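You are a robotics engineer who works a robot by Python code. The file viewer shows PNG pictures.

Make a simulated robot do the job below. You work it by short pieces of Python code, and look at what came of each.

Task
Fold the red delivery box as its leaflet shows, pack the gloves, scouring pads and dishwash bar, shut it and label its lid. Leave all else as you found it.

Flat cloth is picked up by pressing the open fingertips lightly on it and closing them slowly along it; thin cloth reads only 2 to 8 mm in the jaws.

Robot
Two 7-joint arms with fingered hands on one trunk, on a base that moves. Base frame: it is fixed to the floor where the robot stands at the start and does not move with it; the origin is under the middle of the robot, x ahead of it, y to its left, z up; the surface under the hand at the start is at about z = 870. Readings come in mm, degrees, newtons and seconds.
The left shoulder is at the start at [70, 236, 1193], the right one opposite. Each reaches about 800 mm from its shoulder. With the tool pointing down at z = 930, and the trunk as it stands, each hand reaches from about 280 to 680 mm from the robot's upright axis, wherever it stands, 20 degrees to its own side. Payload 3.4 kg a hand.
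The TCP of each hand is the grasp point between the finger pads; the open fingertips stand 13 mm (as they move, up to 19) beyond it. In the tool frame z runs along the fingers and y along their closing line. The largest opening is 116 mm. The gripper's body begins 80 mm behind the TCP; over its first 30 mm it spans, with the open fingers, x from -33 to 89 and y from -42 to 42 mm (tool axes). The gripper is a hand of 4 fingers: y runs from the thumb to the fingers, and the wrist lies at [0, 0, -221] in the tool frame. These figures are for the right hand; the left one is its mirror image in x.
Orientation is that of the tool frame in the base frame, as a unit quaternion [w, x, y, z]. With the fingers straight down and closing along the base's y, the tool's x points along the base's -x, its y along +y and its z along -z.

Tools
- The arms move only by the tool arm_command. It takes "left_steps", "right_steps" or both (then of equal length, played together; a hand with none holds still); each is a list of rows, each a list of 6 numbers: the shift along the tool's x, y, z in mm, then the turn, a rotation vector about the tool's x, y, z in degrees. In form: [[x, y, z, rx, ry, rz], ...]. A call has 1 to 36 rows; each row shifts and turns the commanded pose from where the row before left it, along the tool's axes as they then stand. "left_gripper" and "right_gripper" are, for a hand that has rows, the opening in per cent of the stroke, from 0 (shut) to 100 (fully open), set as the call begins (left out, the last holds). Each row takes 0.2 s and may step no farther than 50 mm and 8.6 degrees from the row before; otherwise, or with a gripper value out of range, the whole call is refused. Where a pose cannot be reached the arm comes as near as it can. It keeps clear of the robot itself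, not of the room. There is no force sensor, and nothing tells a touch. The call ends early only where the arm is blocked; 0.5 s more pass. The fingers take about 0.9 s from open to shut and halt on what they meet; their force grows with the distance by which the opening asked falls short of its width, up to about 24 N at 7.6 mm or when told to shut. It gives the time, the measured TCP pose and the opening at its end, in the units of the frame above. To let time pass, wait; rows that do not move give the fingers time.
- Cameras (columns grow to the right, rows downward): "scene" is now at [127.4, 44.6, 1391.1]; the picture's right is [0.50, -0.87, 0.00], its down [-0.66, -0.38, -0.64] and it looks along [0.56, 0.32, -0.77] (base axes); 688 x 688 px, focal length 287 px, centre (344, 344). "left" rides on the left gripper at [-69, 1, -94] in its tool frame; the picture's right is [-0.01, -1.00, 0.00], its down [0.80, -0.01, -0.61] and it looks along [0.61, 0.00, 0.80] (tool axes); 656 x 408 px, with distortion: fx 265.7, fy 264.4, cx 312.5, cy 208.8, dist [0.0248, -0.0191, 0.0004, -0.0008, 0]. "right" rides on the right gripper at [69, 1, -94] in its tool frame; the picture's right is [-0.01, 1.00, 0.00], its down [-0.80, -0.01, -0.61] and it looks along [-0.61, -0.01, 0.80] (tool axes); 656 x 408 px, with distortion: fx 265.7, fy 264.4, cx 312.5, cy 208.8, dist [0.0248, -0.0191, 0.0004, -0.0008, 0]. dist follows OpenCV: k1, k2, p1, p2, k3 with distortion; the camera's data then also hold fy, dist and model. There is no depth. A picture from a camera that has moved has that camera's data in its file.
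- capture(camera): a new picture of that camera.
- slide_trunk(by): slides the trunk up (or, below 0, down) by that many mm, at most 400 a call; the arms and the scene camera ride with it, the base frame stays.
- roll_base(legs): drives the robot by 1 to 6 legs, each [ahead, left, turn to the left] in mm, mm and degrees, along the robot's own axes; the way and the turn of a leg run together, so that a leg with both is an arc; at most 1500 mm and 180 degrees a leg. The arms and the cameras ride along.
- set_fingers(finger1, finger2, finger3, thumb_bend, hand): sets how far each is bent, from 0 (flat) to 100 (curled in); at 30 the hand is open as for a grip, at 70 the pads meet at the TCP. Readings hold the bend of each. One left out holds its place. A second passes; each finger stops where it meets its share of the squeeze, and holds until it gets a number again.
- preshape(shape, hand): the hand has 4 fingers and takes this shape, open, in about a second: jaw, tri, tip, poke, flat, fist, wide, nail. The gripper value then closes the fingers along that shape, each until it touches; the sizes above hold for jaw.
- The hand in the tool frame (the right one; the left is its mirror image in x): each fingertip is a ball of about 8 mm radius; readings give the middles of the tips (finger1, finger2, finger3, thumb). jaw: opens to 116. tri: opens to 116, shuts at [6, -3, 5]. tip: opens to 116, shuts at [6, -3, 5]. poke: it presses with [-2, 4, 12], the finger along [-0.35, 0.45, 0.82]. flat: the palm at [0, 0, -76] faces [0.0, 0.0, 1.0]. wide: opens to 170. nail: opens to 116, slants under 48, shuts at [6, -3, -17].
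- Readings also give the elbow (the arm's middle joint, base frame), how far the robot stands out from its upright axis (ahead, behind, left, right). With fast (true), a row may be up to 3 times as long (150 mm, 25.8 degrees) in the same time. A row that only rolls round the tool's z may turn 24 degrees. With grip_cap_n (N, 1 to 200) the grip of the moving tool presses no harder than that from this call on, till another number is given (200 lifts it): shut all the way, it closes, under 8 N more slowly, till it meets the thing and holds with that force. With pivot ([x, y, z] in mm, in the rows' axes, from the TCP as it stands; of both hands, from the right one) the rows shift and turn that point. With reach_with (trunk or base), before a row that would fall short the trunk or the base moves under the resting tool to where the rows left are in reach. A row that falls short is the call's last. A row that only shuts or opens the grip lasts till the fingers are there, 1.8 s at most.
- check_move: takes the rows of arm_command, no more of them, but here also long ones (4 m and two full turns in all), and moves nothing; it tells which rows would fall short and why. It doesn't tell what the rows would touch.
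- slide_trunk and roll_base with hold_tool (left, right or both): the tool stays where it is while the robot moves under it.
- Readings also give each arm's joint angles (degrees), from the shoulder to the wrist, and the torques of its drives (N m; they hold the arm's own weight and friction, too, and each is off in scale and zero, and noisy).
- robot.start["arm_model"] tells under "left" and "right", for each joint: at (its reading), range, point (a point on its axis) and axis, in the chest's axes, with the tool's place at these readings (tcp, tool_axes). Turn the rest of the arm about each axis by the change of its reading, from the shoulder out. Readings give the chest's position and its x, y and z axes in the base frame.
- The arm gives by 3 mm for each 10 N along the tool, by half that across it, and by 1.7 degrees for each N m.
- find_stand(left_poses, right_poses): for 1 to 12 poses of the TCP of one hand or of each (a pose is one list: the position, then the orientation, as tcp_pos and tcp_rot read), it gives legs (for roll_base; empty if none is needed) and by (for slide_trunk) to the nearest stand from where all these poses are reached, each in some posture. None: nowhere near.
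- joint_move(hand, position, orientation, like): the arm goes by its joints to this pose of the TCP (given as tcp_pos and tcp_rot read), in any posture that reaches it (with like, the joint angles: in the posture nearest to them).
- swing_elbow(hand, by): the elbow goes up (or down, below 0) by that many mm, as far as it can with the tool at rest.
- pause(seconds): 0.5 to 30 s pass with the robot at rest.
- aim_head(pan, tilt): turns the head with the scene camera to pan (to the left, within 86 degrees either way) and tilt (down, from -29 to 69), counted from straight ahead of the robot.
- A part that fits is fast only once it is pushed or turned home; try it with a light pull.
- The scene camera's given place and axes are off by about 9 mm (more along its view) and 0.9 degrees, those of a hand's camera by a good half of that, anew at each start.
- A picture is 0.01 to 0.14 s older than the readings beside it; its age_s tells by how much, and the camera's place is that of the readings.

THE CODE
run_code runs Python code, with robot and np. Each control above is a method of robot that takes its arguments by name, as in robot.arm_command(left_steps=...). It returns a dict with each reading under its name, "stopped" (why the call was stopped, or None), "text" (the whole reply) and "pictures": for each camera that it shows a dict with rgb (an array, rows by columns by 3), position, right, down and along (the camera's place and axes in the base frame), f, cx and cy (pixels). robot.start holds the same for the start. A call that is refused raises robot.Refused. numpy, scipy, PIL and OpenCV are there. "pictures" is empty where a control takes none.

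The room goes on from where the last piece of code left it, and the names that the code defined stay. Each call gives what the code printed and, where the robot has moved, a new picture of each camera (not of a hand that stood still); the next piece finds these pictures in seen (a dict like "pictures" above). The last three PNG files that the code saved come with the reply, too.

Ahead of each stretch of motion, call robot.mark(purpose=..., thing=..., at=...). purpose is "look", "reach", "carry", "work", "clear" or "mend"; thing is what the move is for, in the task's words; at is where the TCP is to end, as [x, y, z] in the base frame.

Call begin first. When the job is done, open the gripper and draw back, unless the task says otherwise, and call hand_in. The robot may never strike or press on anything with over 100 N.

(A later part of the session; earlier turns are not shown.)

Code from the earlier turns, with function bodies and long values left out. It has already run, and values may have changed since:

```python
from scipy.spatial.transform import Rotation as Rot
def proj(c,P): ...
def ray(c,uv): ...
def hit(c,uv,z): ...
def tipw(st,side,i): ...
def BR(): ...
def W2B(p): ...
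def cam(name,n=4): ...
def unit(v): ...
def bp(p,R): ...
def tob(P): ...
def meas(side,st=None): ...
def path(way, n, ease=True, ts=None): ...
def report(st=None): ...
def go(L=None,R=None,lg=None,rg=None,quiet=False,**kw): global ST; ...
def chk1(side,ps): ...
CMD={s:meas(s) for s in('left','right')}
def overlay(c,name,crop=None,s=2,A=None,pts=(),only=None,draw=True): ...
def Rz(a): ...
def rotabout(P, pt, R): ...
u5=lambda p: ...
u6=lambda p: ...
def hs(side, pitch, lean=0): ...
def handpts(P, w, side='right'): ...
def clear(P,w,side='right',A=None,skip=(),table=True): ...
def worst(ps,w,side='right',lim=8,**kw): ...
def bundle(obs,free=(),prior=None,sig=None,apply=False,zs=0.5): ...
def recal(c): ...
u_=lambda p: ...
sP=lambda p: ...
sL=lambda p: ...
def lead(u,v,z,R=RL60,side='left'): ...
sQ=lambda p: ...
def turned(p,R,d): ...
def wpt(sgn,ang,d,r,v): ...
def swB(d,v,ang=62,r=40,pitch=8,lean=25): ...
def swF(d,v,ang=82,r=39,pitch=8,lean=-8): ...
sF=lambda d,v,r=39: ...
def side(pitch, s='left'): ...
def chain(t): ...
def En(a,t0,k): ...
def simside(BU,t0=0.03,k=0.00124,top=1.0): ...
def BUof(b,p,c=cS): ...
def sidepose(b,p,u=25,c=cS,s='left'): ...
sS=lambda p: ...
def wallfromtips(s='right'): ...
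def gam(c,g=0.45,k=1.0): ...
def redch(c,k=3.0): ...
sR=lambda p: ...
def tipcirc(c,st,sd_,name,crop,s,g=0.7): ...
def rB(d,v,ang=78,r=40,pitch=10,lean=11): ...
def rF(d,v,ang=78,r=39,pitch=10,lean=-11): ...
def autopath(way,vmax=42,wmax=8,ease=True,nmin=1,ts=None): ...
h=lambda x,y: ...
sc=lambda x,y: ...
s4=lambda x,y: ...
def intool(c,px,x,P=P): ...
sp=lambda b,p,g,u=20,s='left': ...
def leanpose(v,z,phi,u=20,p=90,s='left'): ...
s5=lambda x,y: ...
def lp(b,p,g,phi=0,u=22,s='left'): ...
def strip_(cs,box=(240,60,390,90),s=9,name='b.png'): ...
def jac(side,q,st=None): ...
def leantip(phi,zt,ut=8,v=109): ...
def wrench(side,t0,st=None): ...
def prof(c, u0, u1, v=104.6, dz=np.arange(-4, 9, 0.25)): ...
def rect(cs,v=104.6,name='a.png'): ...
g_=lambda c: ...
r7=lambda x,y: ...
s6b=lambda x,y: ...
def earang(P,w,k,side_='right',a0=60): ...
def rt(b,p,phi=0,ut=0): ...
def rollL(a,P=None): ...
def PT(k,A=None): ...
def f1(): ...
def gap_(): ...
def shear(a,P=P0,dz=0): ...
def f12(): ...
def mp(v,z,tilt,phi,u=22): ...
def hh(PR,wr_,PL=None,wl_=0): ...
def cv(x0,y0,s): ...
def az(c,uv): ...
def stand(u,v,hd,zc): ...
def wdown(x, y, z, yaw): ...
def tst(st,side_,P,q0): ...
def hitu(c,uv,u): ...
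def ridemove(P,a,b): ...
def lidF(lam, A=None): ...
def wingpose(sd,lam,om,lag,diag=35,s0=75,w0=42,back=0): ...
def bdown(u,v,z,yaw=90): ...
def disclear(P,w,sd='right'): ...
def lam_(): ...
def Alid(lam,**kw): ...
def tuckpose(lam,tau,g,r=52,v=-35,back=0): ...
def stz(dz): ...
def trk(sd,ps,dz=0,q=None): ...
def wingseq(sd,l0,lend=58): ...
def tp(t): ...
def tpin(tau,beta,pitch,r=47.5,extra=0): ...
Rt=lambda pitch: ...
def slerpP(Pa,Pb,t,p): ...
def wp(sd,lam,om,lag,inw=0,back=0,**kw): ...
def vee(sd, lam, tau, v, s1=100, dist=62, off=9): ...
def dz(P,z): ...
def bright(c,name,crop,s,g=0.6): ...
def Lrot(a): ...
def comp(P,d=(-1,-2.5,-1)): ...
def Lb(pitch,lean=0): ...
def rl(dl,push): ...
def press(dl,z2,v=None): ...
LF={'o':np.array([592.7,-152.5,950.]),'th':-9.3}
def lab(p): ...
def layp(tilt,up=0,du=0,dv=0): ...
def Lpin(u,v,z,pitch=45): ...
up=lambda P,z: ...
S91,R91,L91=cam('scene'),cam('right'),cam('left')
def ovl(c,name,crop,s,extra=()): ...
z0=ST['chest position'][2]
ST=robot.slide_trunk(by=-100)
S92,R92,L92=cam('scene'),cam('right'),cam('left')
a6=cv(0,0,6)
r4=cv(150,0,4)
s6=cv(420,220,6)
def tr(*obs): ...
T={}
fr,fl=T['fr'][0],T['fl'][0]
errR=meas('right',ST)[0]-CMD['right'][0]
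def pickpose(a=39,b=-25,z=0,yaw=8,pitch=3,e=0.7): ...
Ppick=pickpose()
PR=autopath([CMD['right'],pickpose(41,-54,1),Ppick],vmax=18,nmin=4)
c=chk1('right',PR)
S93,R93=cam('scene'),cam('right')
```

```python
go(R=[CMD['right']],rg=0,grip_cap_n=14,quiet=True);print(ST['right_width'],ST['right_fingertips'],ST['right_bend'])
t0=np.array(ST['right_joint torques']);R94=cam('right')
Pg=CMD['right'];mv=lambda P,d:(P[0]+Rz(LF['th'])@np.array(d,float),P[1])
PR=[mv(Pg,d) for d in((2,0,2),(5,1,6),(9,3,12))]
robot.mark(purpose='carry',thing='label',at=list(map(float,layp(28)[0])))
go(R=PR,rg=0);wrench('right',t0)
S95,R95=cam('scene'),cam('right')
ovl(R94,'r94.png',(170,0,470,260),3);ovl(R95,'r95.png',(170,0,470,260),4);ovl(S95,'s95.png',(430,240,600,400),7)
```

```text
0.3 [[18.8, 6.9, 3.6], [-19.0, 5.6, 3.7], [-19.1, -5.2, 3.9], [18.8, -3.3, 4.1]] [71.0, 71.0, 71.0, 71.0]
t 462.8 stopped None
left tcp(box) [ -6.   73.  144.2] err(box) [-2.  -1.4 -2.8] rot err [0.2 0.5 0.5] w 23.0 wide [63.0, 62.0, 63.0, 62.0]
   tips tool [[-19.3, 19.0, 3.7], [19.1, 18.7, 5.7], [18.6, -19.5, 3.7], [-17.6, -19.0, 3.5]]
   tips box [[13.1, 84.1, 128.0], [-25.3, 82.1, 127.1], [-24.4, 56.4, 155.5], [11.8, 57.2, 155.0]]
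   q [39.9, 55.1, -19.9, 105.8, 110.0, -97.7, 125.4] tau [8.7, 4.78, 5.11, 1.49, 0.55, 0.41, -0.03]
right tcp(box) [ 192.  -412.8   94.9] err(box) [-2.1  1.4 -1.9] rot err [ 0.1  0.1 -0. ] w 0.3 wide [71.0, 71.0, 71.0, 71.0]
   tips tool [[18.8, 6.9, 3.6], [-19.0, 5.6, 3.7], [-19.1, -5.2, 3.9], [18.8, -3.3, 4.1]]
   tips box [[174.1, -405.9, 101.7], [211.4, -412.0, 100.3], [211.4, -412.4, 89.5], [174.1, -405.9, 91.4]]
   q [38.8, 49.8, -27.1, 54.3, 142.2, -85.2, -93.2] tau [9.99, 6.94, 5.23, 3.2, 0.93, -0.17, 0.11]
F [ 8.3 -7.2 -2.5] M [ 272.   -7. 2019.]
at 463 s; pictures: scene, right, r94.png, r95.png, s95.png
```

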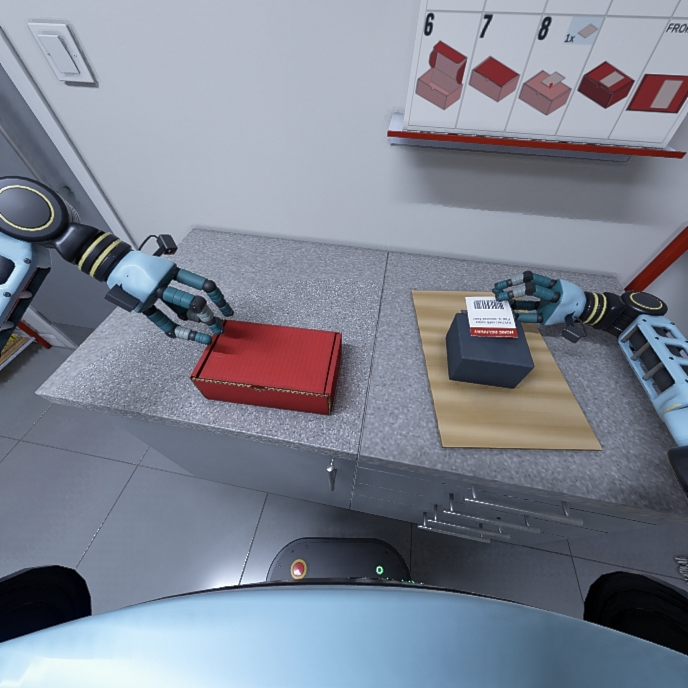

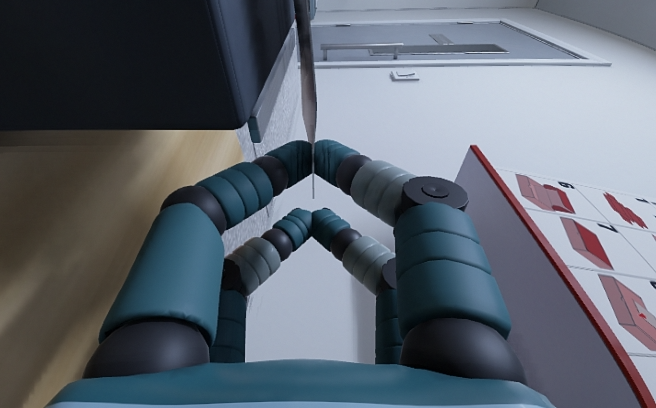

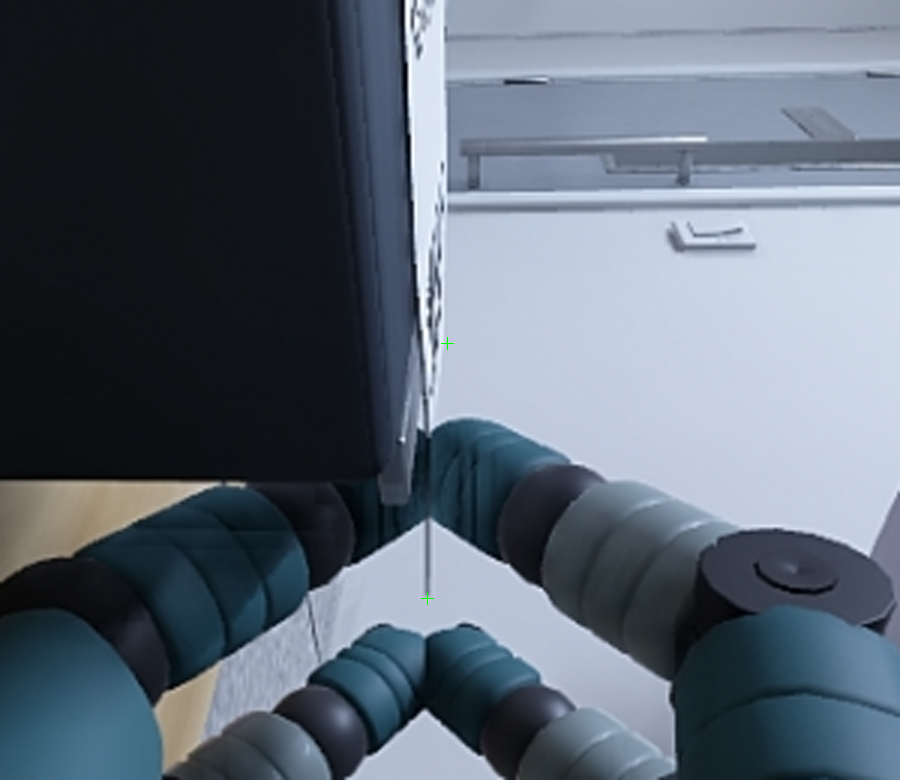

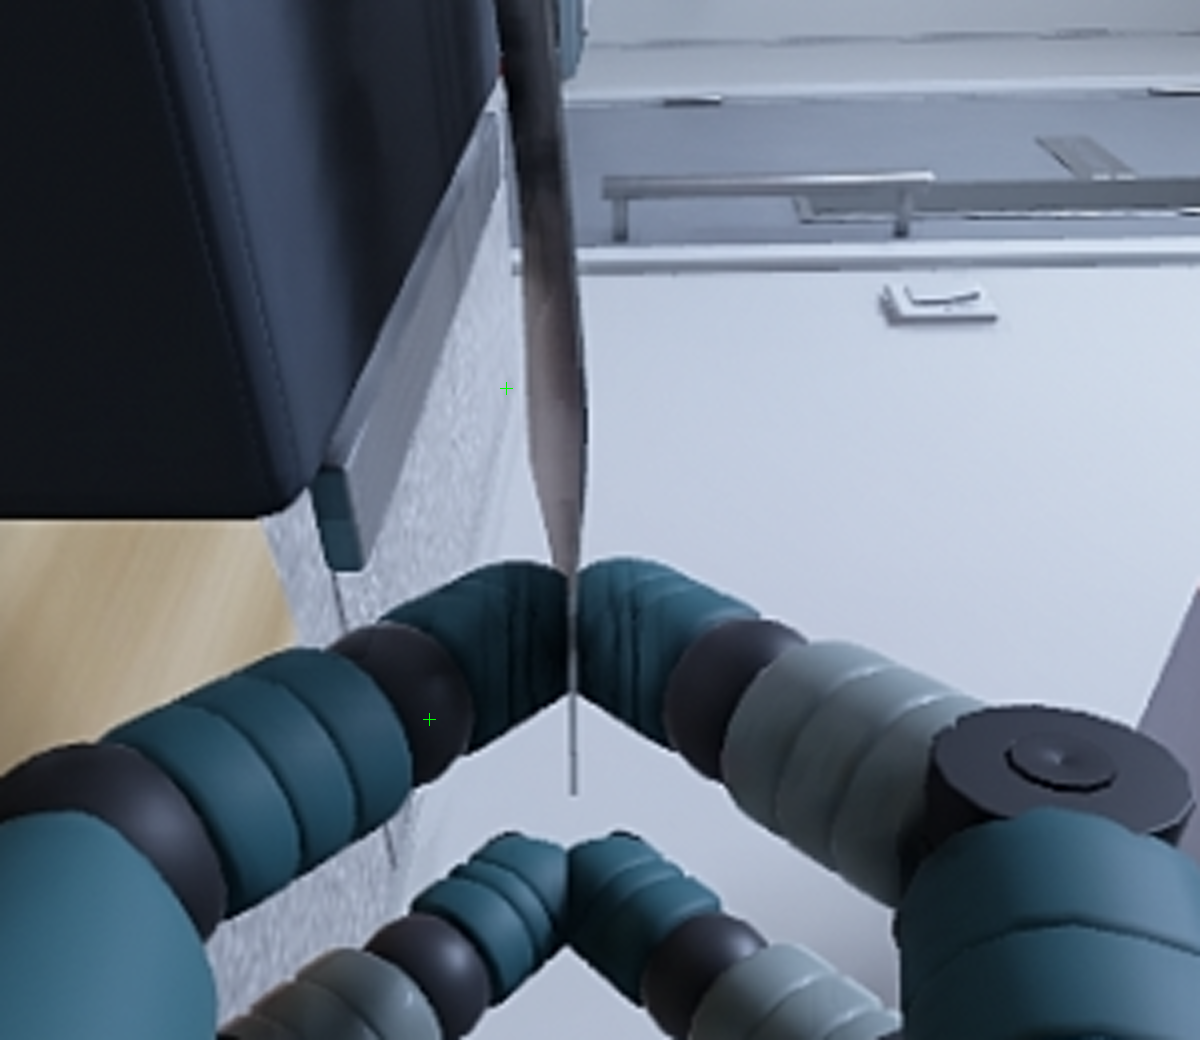

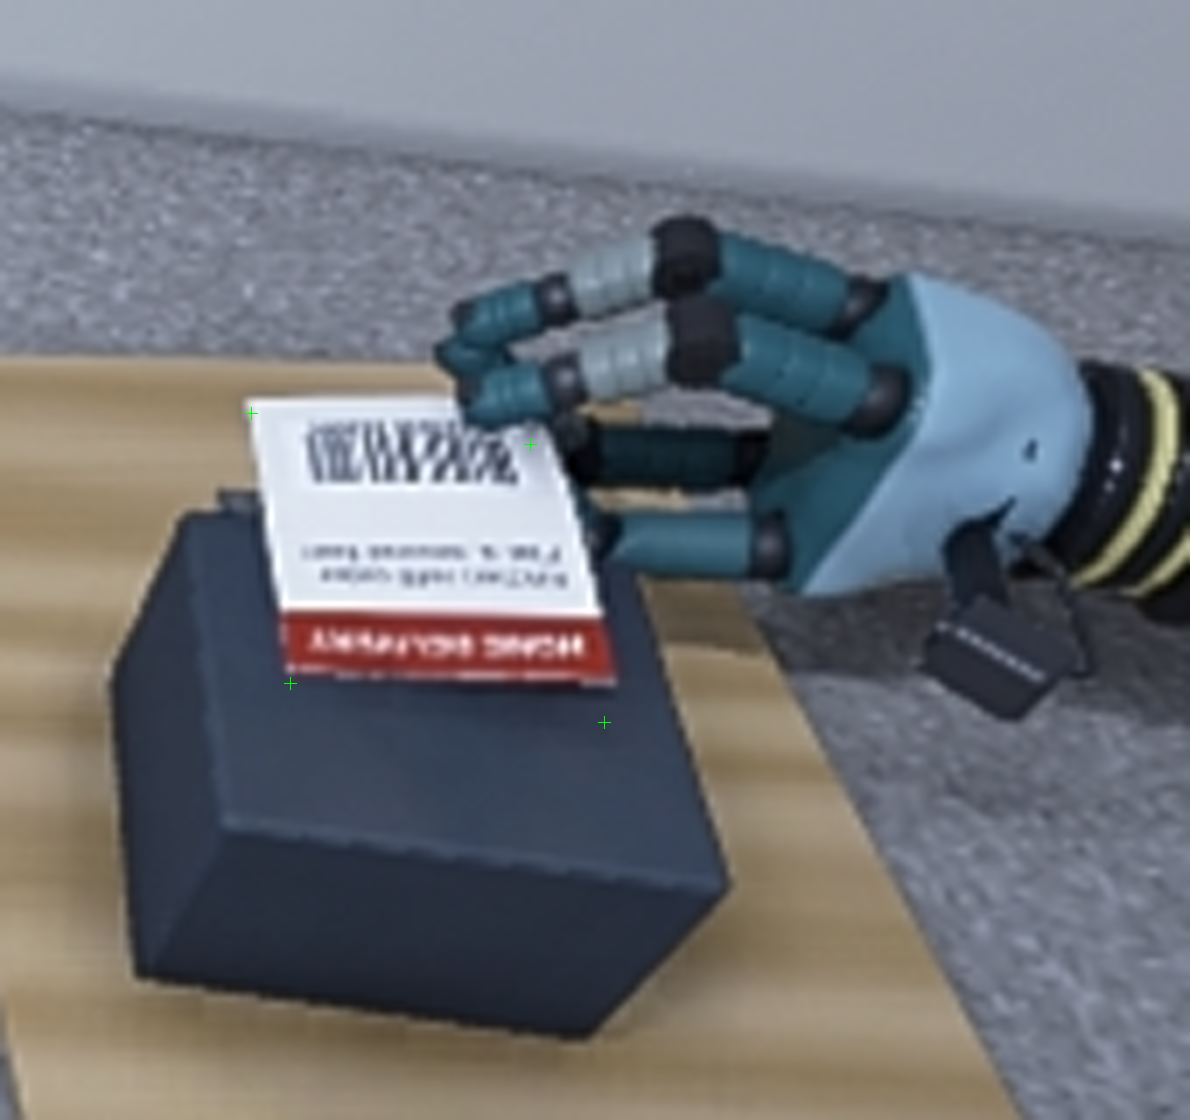

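```python
Rl=Rz(LF['th']);Pm=(Pg[0]+np.array([-2.5,1.8,-2.]),Pg[1]);relR=Rl.T@Pm[1];relp=Rl.T@(Pm[0]-LF['o'])
Ppre=layp(24,up=32,dv=-6)
Pc=CMD['right']
w1=mv(Pc,(2,4,34));w2=slerpP(Pc,Ppre,0.35,tob(mv(Pc,(-8,50,85)))[0]);w3=slerpP(Pc,Ppre,0.85,tob(Ppre)[0]+[25,-100,35])
PR=autopath([Pc,w1,w2,w3,Ppre],vmax=40,wmax=8)
print(len(PR));print(trk('right',PR).round(0));print([disclear(P,0) for P in PR]);worst(PR,0,'right',lim=30);print(hh(Ppre,0,CMD['left'],23))
c=chk1('right',PR);print(c)
if c.startswith('every'):
    robot.mark(purpose='carry',thing='label',at=list(map(float,layp(26)[0])))
    go(R=PR,rg=0)
    S96,R96,L96=cam('scene'),cam('right'),cam('left')
    overlay(S96,'s96.png',(170,260,390,430),6,only=['lid','front','stripL','stripR']);overlay(R96,'r96.png',None,2,only=['lid','front','stripL','stripR']);overlay(L96,'l96.png',None,2,only=['lid','front','stripL','stripR'])
```

```text
15
[[ 37.  43. -11.  55. 127. -90. -86.   0.]
 [ 37.  42.  -6.  59. 123. -90. -81.   0.]
 [ 38.  43.  -6.  68. 120. -87. -73.   0.]
 [ 38.  44.  -8.  75. 117. -84. -67.   0.]
 [ 37.  43.  -9.  82. 115. -80. -63.   0.]
 [ 34.  43. -10.  89. 112. -77. -59.   0.]
 [ 32.  42. -11.  96. 109. -73. -54.   0.]
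 [ 31.  42. -13. 103. 105. -70. -49.   0.]
 [ 32.  42. -17. 109. 100. -67. -43.   0.]
 [ 33.  41. -22. 113.  95. -64. -37.   0.]
 [ 37.  39. -28. 115.  90. -62. -32.   0.]
 [ 39.  37. -34. 115.  84. -60. -27.   0.]
 [ 42.  33. -39. 115.  79. -58. -23.   0.]
 [ 44.  31. -44. 113.  74. -56. -20.   0.]
 [ 45.  30. -47. 112.  73. -55. -19.   0.]]
[20, 27, 51, 64, 62, 61, 61, 69, 83, 94, 106, 112, 109, 109, 111]
0 [ 195. -413.  111.] {}
1 [ 196. -409.  136.] {}
2 [ 192. -389.  168.] {}
3 [ 187. -362.  182.] {}
4 [ 177. -335.  181.] {}
5 [ 163. -307.  180.] {}
6 [ 146. -277.  179.] {}
7 [ 127. -246.  177.] {}
8 [ 109. -214.  174.] {}
9 [  94. -183.  171.] {}
10 [  82. -152.  167.] {}
11 [  73. -121.  160.] {}
12 [ 65. -90. 149.] {}
13 [ 60. -66. 138.] {}
14 [ 58. -53. 132.] {'lid': 29, 'wingR': 30, 'stripR': 30}
89
every row is in reach
t 467.0 stopped None
left tcp(box) [ -4.1  73.6 145.1] err(box) [-0.1 -0.8 -1.9] rot err [0.2 0.3 0.4] w 23.0 wide [63.0, 62.0, 63.0, 62.0]
   tips tool [[-19.3, 19.0, 3.7], [19.1, 18.7, 5.7], [18.6, -19.5, 3.7], [-17.6, -19.0, 3.5]]
   tips box [[15.0, 84.6, 129.0], [-23.4, 82.7, 128.0], [-22.6, 57.0, 156.3], [13.6, 57.7, 155.9]]
   q [39.5, 55.1, -19.9, 105.9, 109.9, -97.4, 125.2] tau [8.65, 4.72, 5.11, 1.46, 0.56, 0.36, -0.01]
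right tcp(box) [ 58.1 -51.2 131. ] err(box) [ 0.6  2.2 -1.5] rot err [0.2 0.2 0. ] w 0.3 wide [71.0, 71.0, 71.0, 71.0]
   tips tool [[18.8, 6.9, 3.6], [-19.0, 5.6, 3.7], [-19.1, -5.2, 3.9], [18.8, -3.3, 4.1]]
   tips box [[40.1, -42.5, 134.6], [77.5, -47.8, 135.3], [77.5, -52.5, 125.6], [40.0, -46.6, 125.2]]
   q [56.1, 37.5, -60.4, 113.4, 78.4, -43.5, -14.8] tau [10.35, 1.25, 6.87, 2.38, 0.24, 0.64, 0.05]
at 467 s; pictures: scene, right, s96.png, r96.png, l96.png
```

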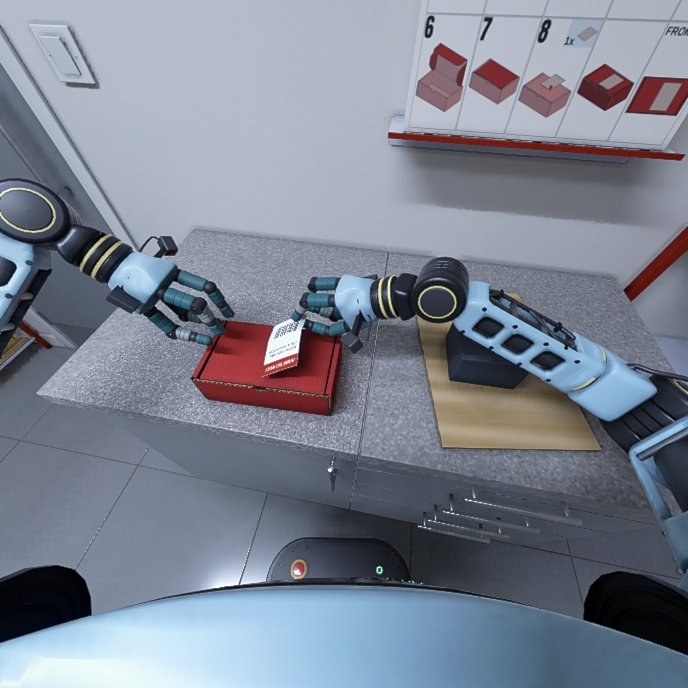

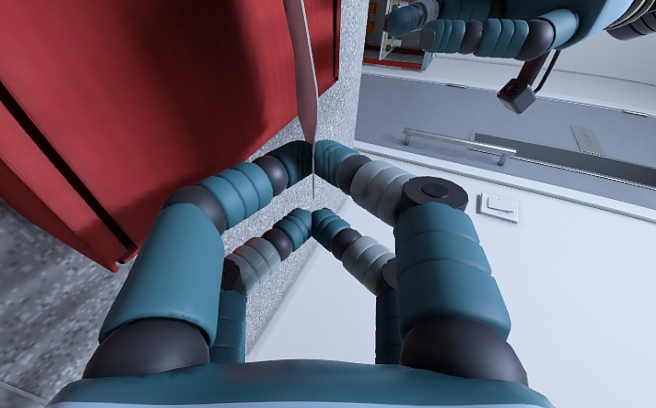

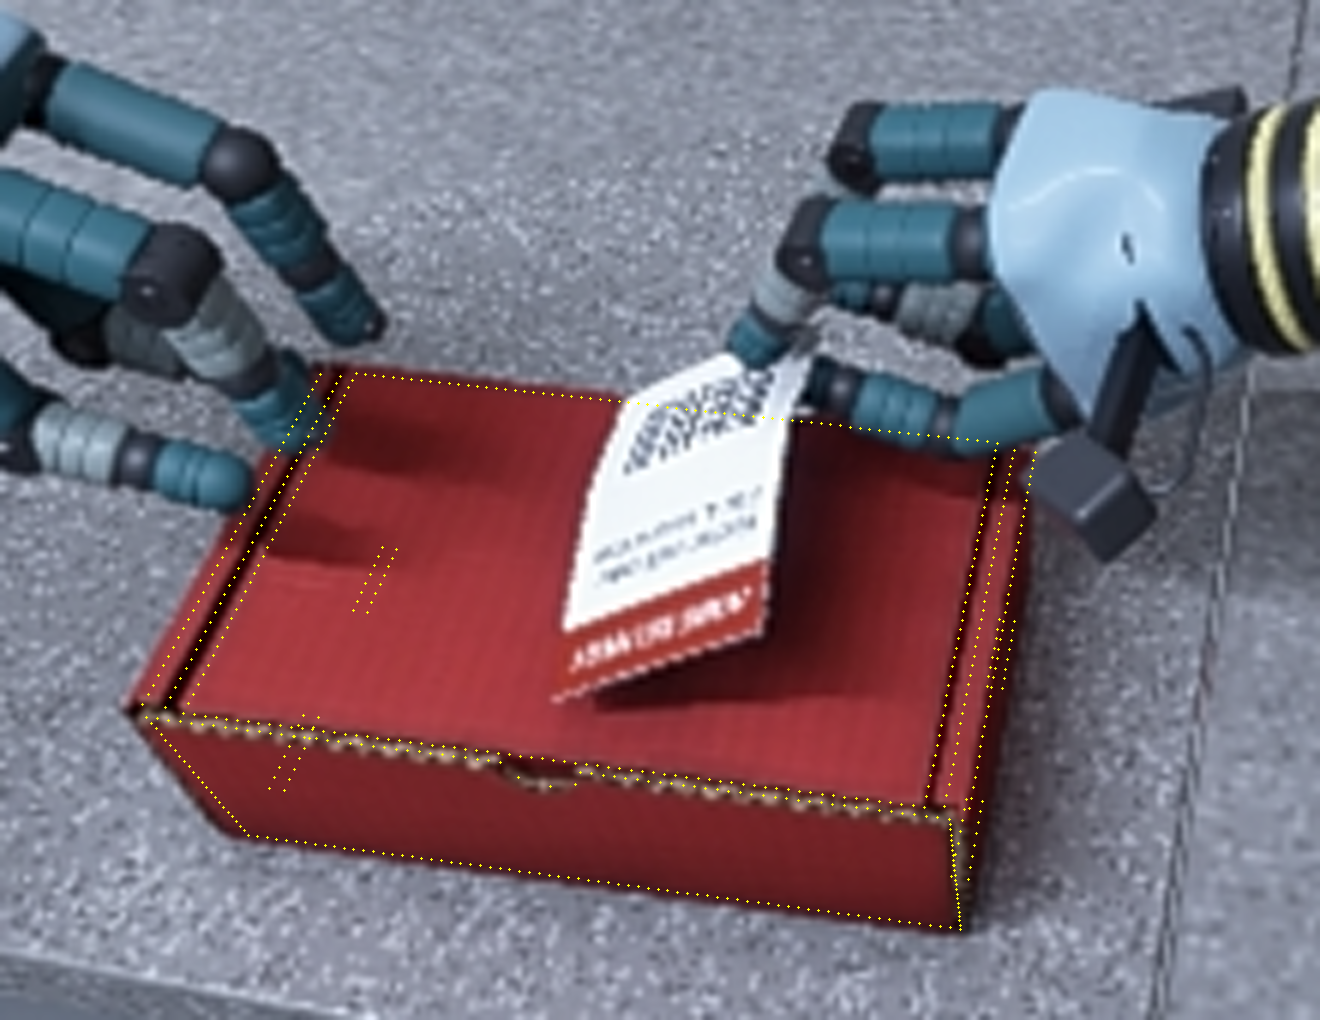

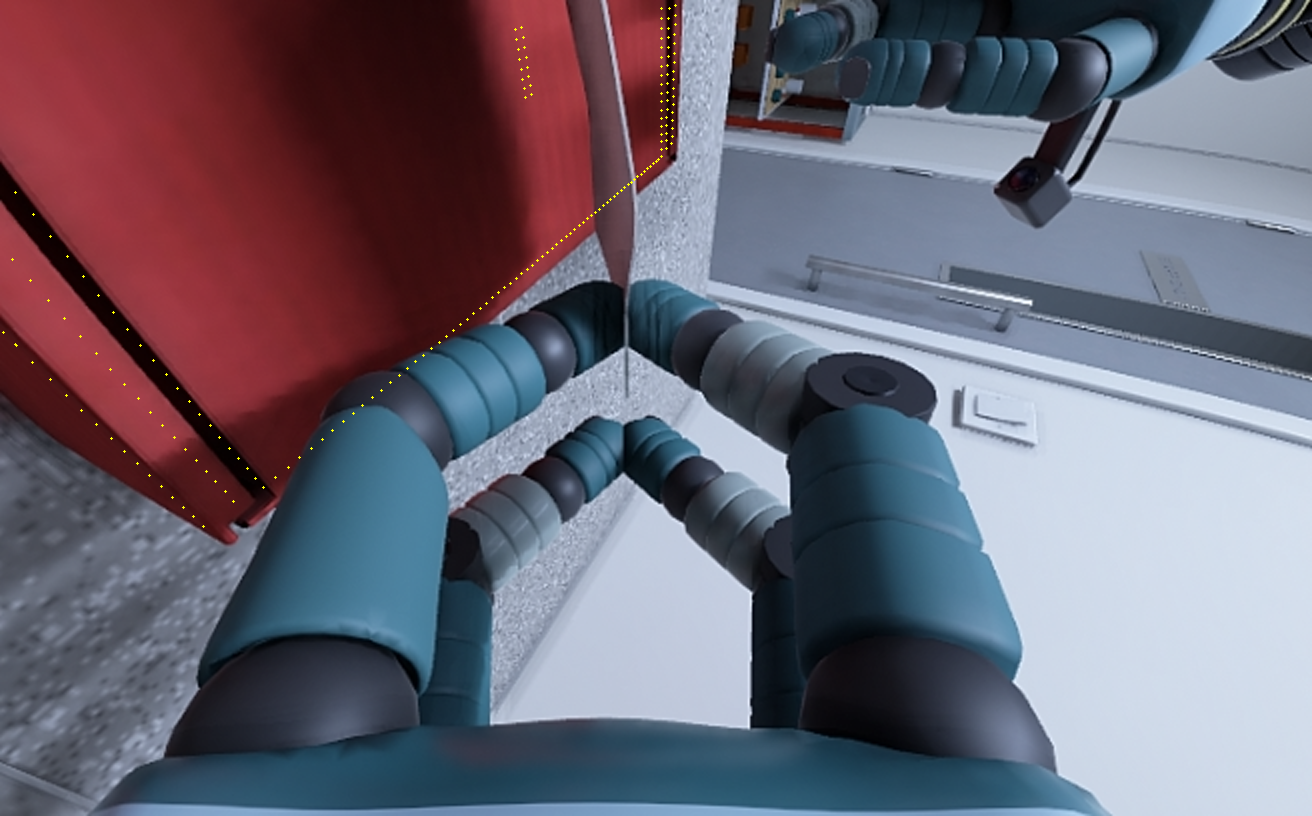

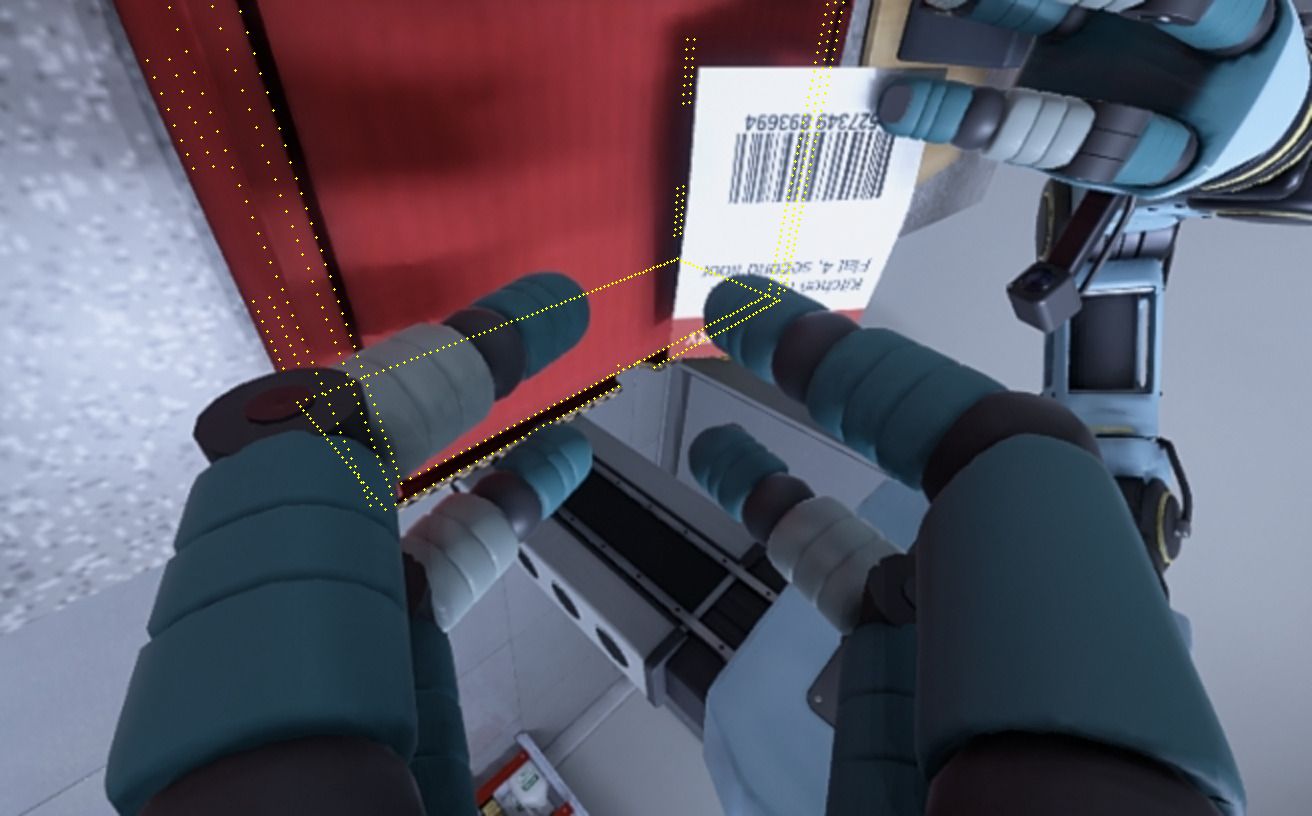

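```python
S96=cam('scene',10);L96=cam('left',8);R96=cam('right',8)
bright(S96,'a.png',(250,305,320,385),14,1.0);bright(L96,'b.png',(320,20,490,200),7,1.0);bright(R96,'c.png',(250,0,370,210),6,0.8)
```

```text
at 467 s; pictures: a.png, b.png, c.png
```

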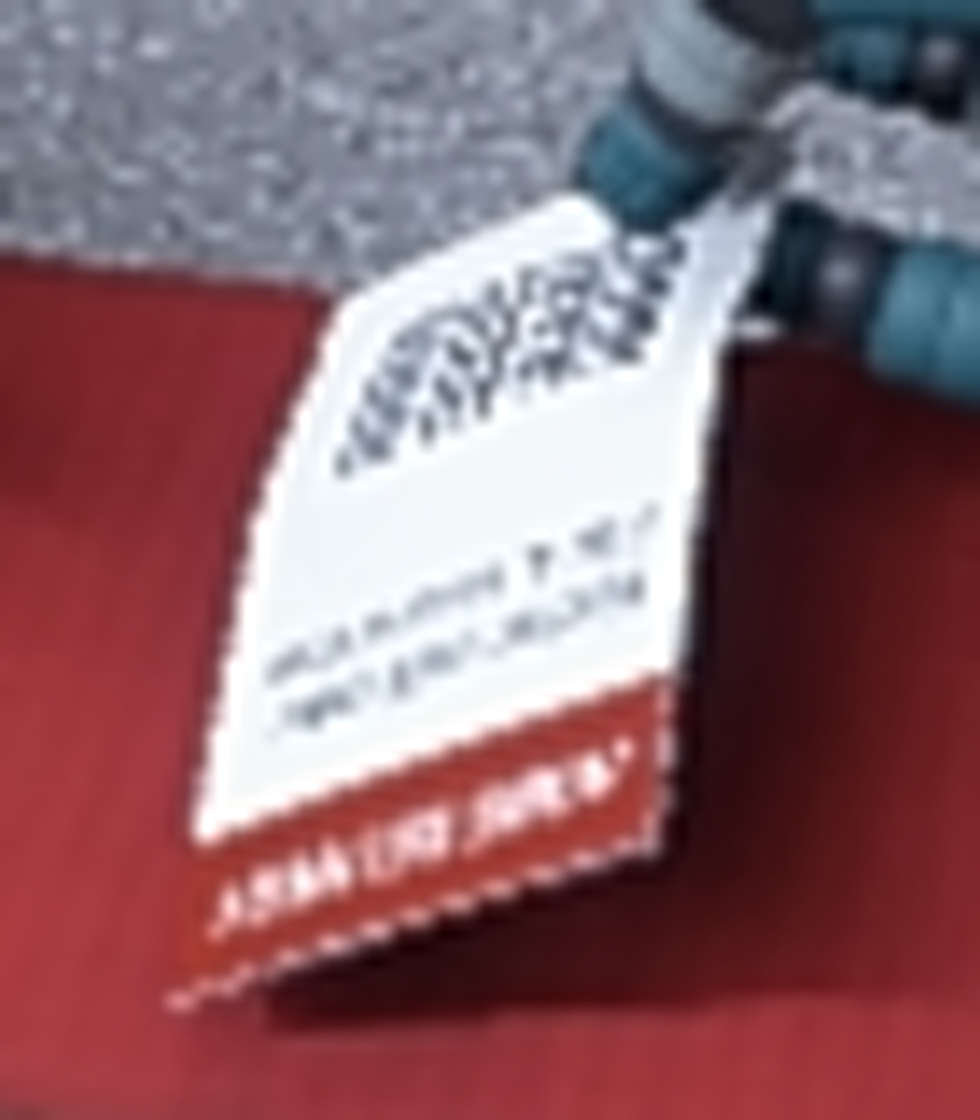

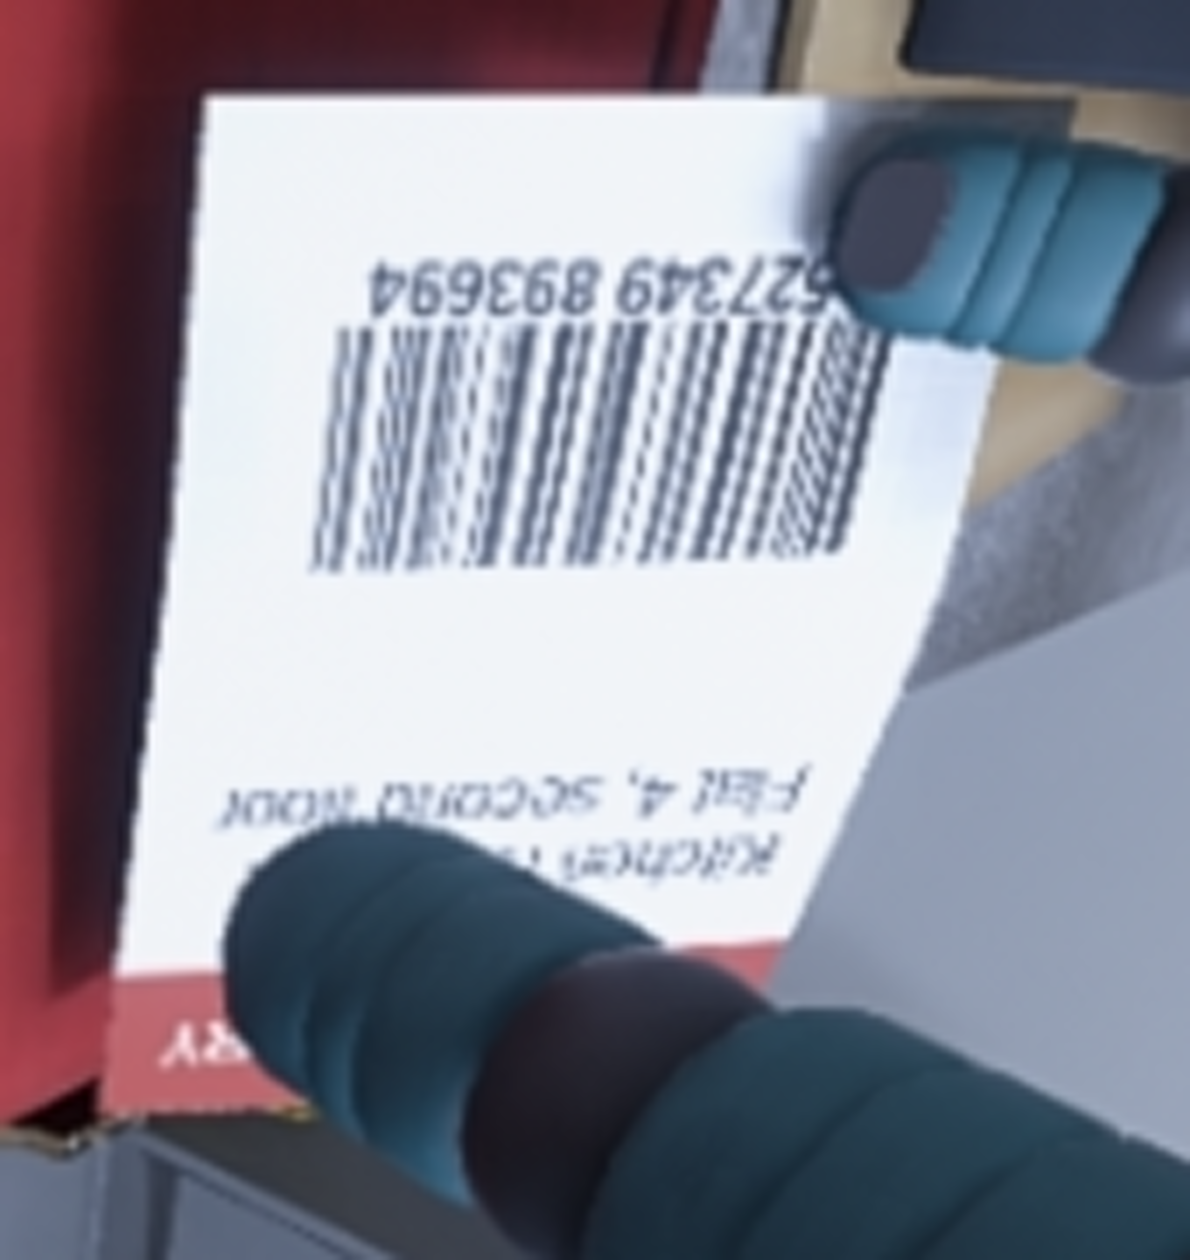

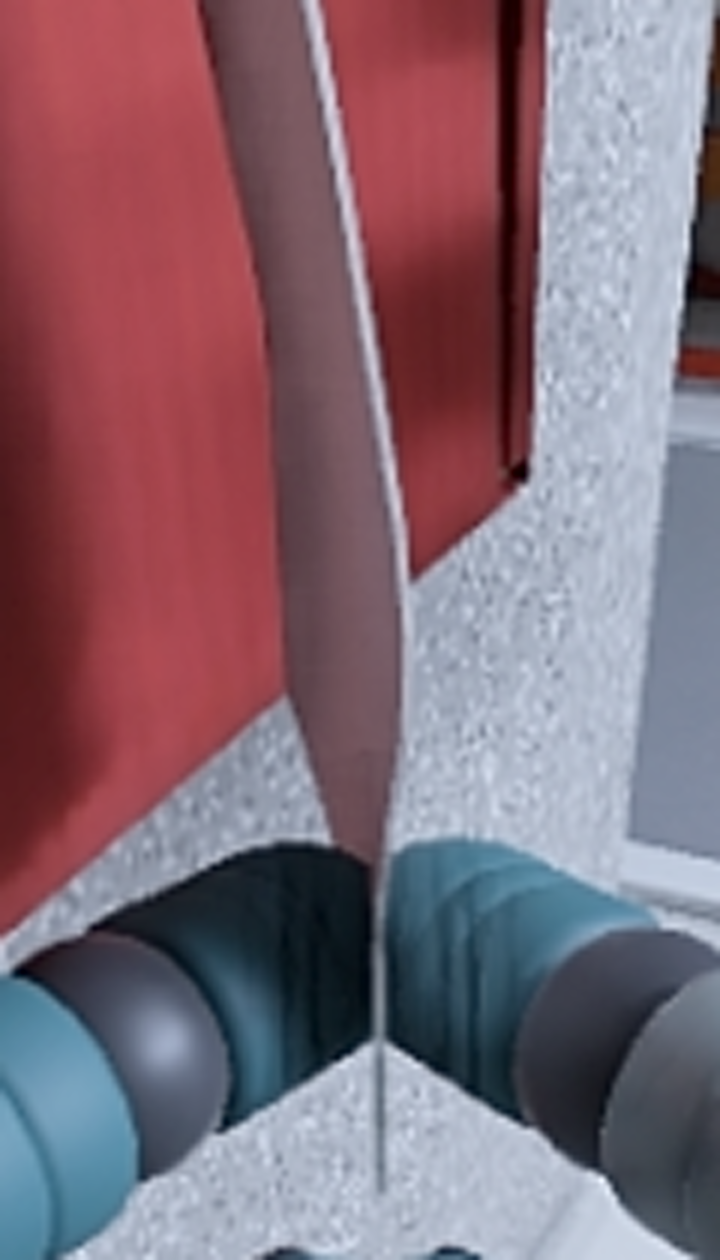

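```python
sa=cv(250,305,14);lb_=cv(320,20,7);rc=cv(250,0,6)
Q={'fl':[(S96,sa(345,300)),(L96,lb_(205,97)),(R96,rc(287,690))],'fr':[(L96,lb_(1075,98)),(R96,rc(381,1193))],'nl':[(S96,sa(165,1005)),(L96,lb_(100,1117))],
   'bl':[(S96,sa(197,845)),(L96,lb_(115,975))],'br':[(S96,sa(672,675)),(L96,lb_(790,940))],'kl':[(S96,sa(255,515)),(R96,rc(268,330))],'kr':[(S96,sa(722,345)),(R96,rc(409,590)),(L96,lb_(955,545))]}
C={}
for k,ob in Q.items():
    P,r=tr(*ob);C[k]=W2B(P);print(k,C[k].round(1),r)
print('widths',np.linalg.norm(C['fl']-C['fr']),np.linalg.norm(C['bl']-C['br']),np.linalg.norm(C['kl']-C['kr']),'len',np.linalg.norm(C['fl']-C['kl']),np.linalg.norm(C['kl']-C['nl']))
for a,b in(('fr','fl'),('kr','kl'),('br','bl'),('kl','fl'),('nl','kl'),('kr','fr'),('br','kr')):
    d=unit(C[b]-C[a]);print(a,b,d.round(2),'elev',round(np.degrees(np.arcsin(d[2])),1),'head',round(np.degrees(np.arctan2(d[1],d[0])),1))
```

```text
fl [46.8  3.3 95.4] [[0.9, -0.4], [-0.7, -2.0], [1.0, -3.8]]
fr [ 45.7 -61.5 137.7] [[1.0, -0.6], [-0.7, -1.1]]
nl [-52.5  -2.4  87.2] [[0.4, -0.3], [-0.6, 0.8]]
bl [-32.7  -0.2  89.8] [[0.3, -0.3], [-0.5, 0.7]]
br [-33.1 -61.4 135.1] [[0.2, -0.2], [-0.4, 0.4]]
kl [16.9  8.6 90.6] [[-0.0, -1.4], [-3.0, -3.9]]
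kr [  9.2 -57.7 139.4] [[0.3, -0.3], [1.4, 2.9], [-2.1, 1.9]]
widths 77.3461065773411 76.17308388128758 82.7133665672291 len 30.653644169488537 70.34816497802436
fr fl [ 0.   0.8 -0.6] elev -33.1 head 89.1
kr kl [ 0.1  0.8 -0.6] elev -36.2 head 83.4
br bl [ 0.   0.8 -0.6] elev -36.5 head 89.7
kl fl [ 1.  -0.2  0.2] elev 9.1 head -10.0
nl kl [1.  0.2 0.1] elev 2.8 head 9.0
kr fr [ 1.  -0.1 -0.1] elev -2.7 head -5.8
br kr [1.  0.1 0.1] elev 5.7 head 5.0
at 467 s; pictures: none, as the robot has not moved
```

```python
Pc=tob(CMD['right']);ax=unit(C['fl']-C['fr']);piv=np.array([40.,-44.5,130])
best=None
for a in np.arange(-8,8.1,0.5):
    Ra=Rot.from_rotvec(ax*np.radians(a)).as_matrix();f_,n_=piv+Ra@(C['fl']-piv),piv+Ra@(C['nl']-piv)
    e=abs(f_[2]-n_[2]-1.7)
    if best is None or e<best[0]: best=(e,a,Ra,f_,n_)
e,a,Ra,f_,n_=best;print(a,f_,n_)
hd=np.degrees(np.arctan2(f_[1]-n_[1],f_[0]-n_[0]));print('edge heading',hd)
Rt_=Rz(-0.5*hd)@Ra
f_,n_=piv+Rt_@(C['fl']-piv),piv+Rt_@(C['nl']-piv)
sh=np.array([0.8,17.3,73.4])-(f_+n_)/2;print('shift',sh)
p,R=rotabout(Pc,piv,Rt_);Play=bp(p+sh,R)
print({k:round(x) for k,x in clear(Play,0,'right').items() if x<15},{k:round(x) for k,x in clear(Play,16,'right').items() if x<15})
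PR=autopath([CMD['right'],up(Play,9),Play],vmax=9,wmax=3,nmin=6)
eL=(meas('left',ST)[0]-CMD['left'][0]);print('L err',eL@BR())
Lh=Lpin(-11,14,97)
PL=path([CMD['left'],Lpin(-9,38,116),Lh],len(PR),True)
print(len(PR),[hh(a_,0,b_,23) for a_,b_ in zip(PR,PL)],hh(Play,16,Lpin(-11,12,84),23),chk1('left',PL),chk1('right',PR))
robot.mark(purpose='carry',thing='label',at=list(map(float,Play[0])))
go(L=PL,R=PR,lg=13,rg=0)
S97,R97,L97=cam('scene',8),cam('right'),cam('left')
tg=[(50.8,17.6,73.8),(-49.2,17.6,72.1),(50.8,-58.4,73.8),(-49.2,-58.4,72.1)]
overlay(S97,'s97.png',(190,280,370,420),7,only=['lid','front'],pts=tg);overlay(R97,'r97.png',None,2,only=['lid','front'],pts=tg);overlay(L97,'l97.png',None,2,only=['lid','front'],pts=tg)
```

```text
4.5 [46.5  3.1 95.1] [-53.2   1.7  93.3]
edge heading 0.8078809660631878
shift [  3.8  14.6 -20.8]
{'back': 10, 'lid': 8, 'wingR': 14} {'back': 8, 'lid': 7, 'wingR': 12, 'stripR': 14, 'inR': 15}
L err [-0.1 -0.8 -1.9]
6 [79, 62, 45, 32, 26, 23] 22 every row is in reach every row is in reach
t 468.8 stopped None
left tcp(box) [-11.6   2.5 110.2] err(box) [-0.6 -0.9 -3.8] rot err [0.2 0.5 0.5] w 23.0 wide [63.0, 62.0, 63.0, 62.0]
   tips tool [[-19.3, 19.0, 3.7], [19.1, 18.7, 5.7], [18.6, -19.5, 3.7], [-17.6, -19.0, 3.5]]
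   tips box [[7.5, 13.5, 94.0], [-30.9, 11.6, 93.1], [-30.0, -14.1, 121.5], [6.2, -13.3, 121.0]]
   q [37.1, 49.8, -26.1, 113.8, 102.4, -89.5, 131.9] tau [8.1, 4.27, 5.14, 1.96, 0.51, 0.47, -0.04]
right tcp(box) [ 60.4 -38.1 109.8] err(box) [-0.5  1.5 -0.7] rot err [ 0.2 -0.1 -0.1] w 0.3 wide [71.0, 71.0, 71.0, 71.0]
   tips tool [[18.8, 6.9, 3.6], [-19.0, 5.6, 3.7], [-19.1, -5.2, 3.9], [18.8, -3.3, 4.1]]
   tips box [[43.1, -28.5, 114.4], [80.2, -35.8, 113.0], [79.4, -40.5, 103.3], [42.3, -32.7, 105.1]]
   q [55.8, 35.0, -63.3, 110.7, 74.3, -41.4, -9.1] tau [10.8, 0.8, 6.74, 2.4, 0.18, 0.53, 0.07]
at 469 s; pictures: scene, right, left, s97.png, r97.png, l97.png
```

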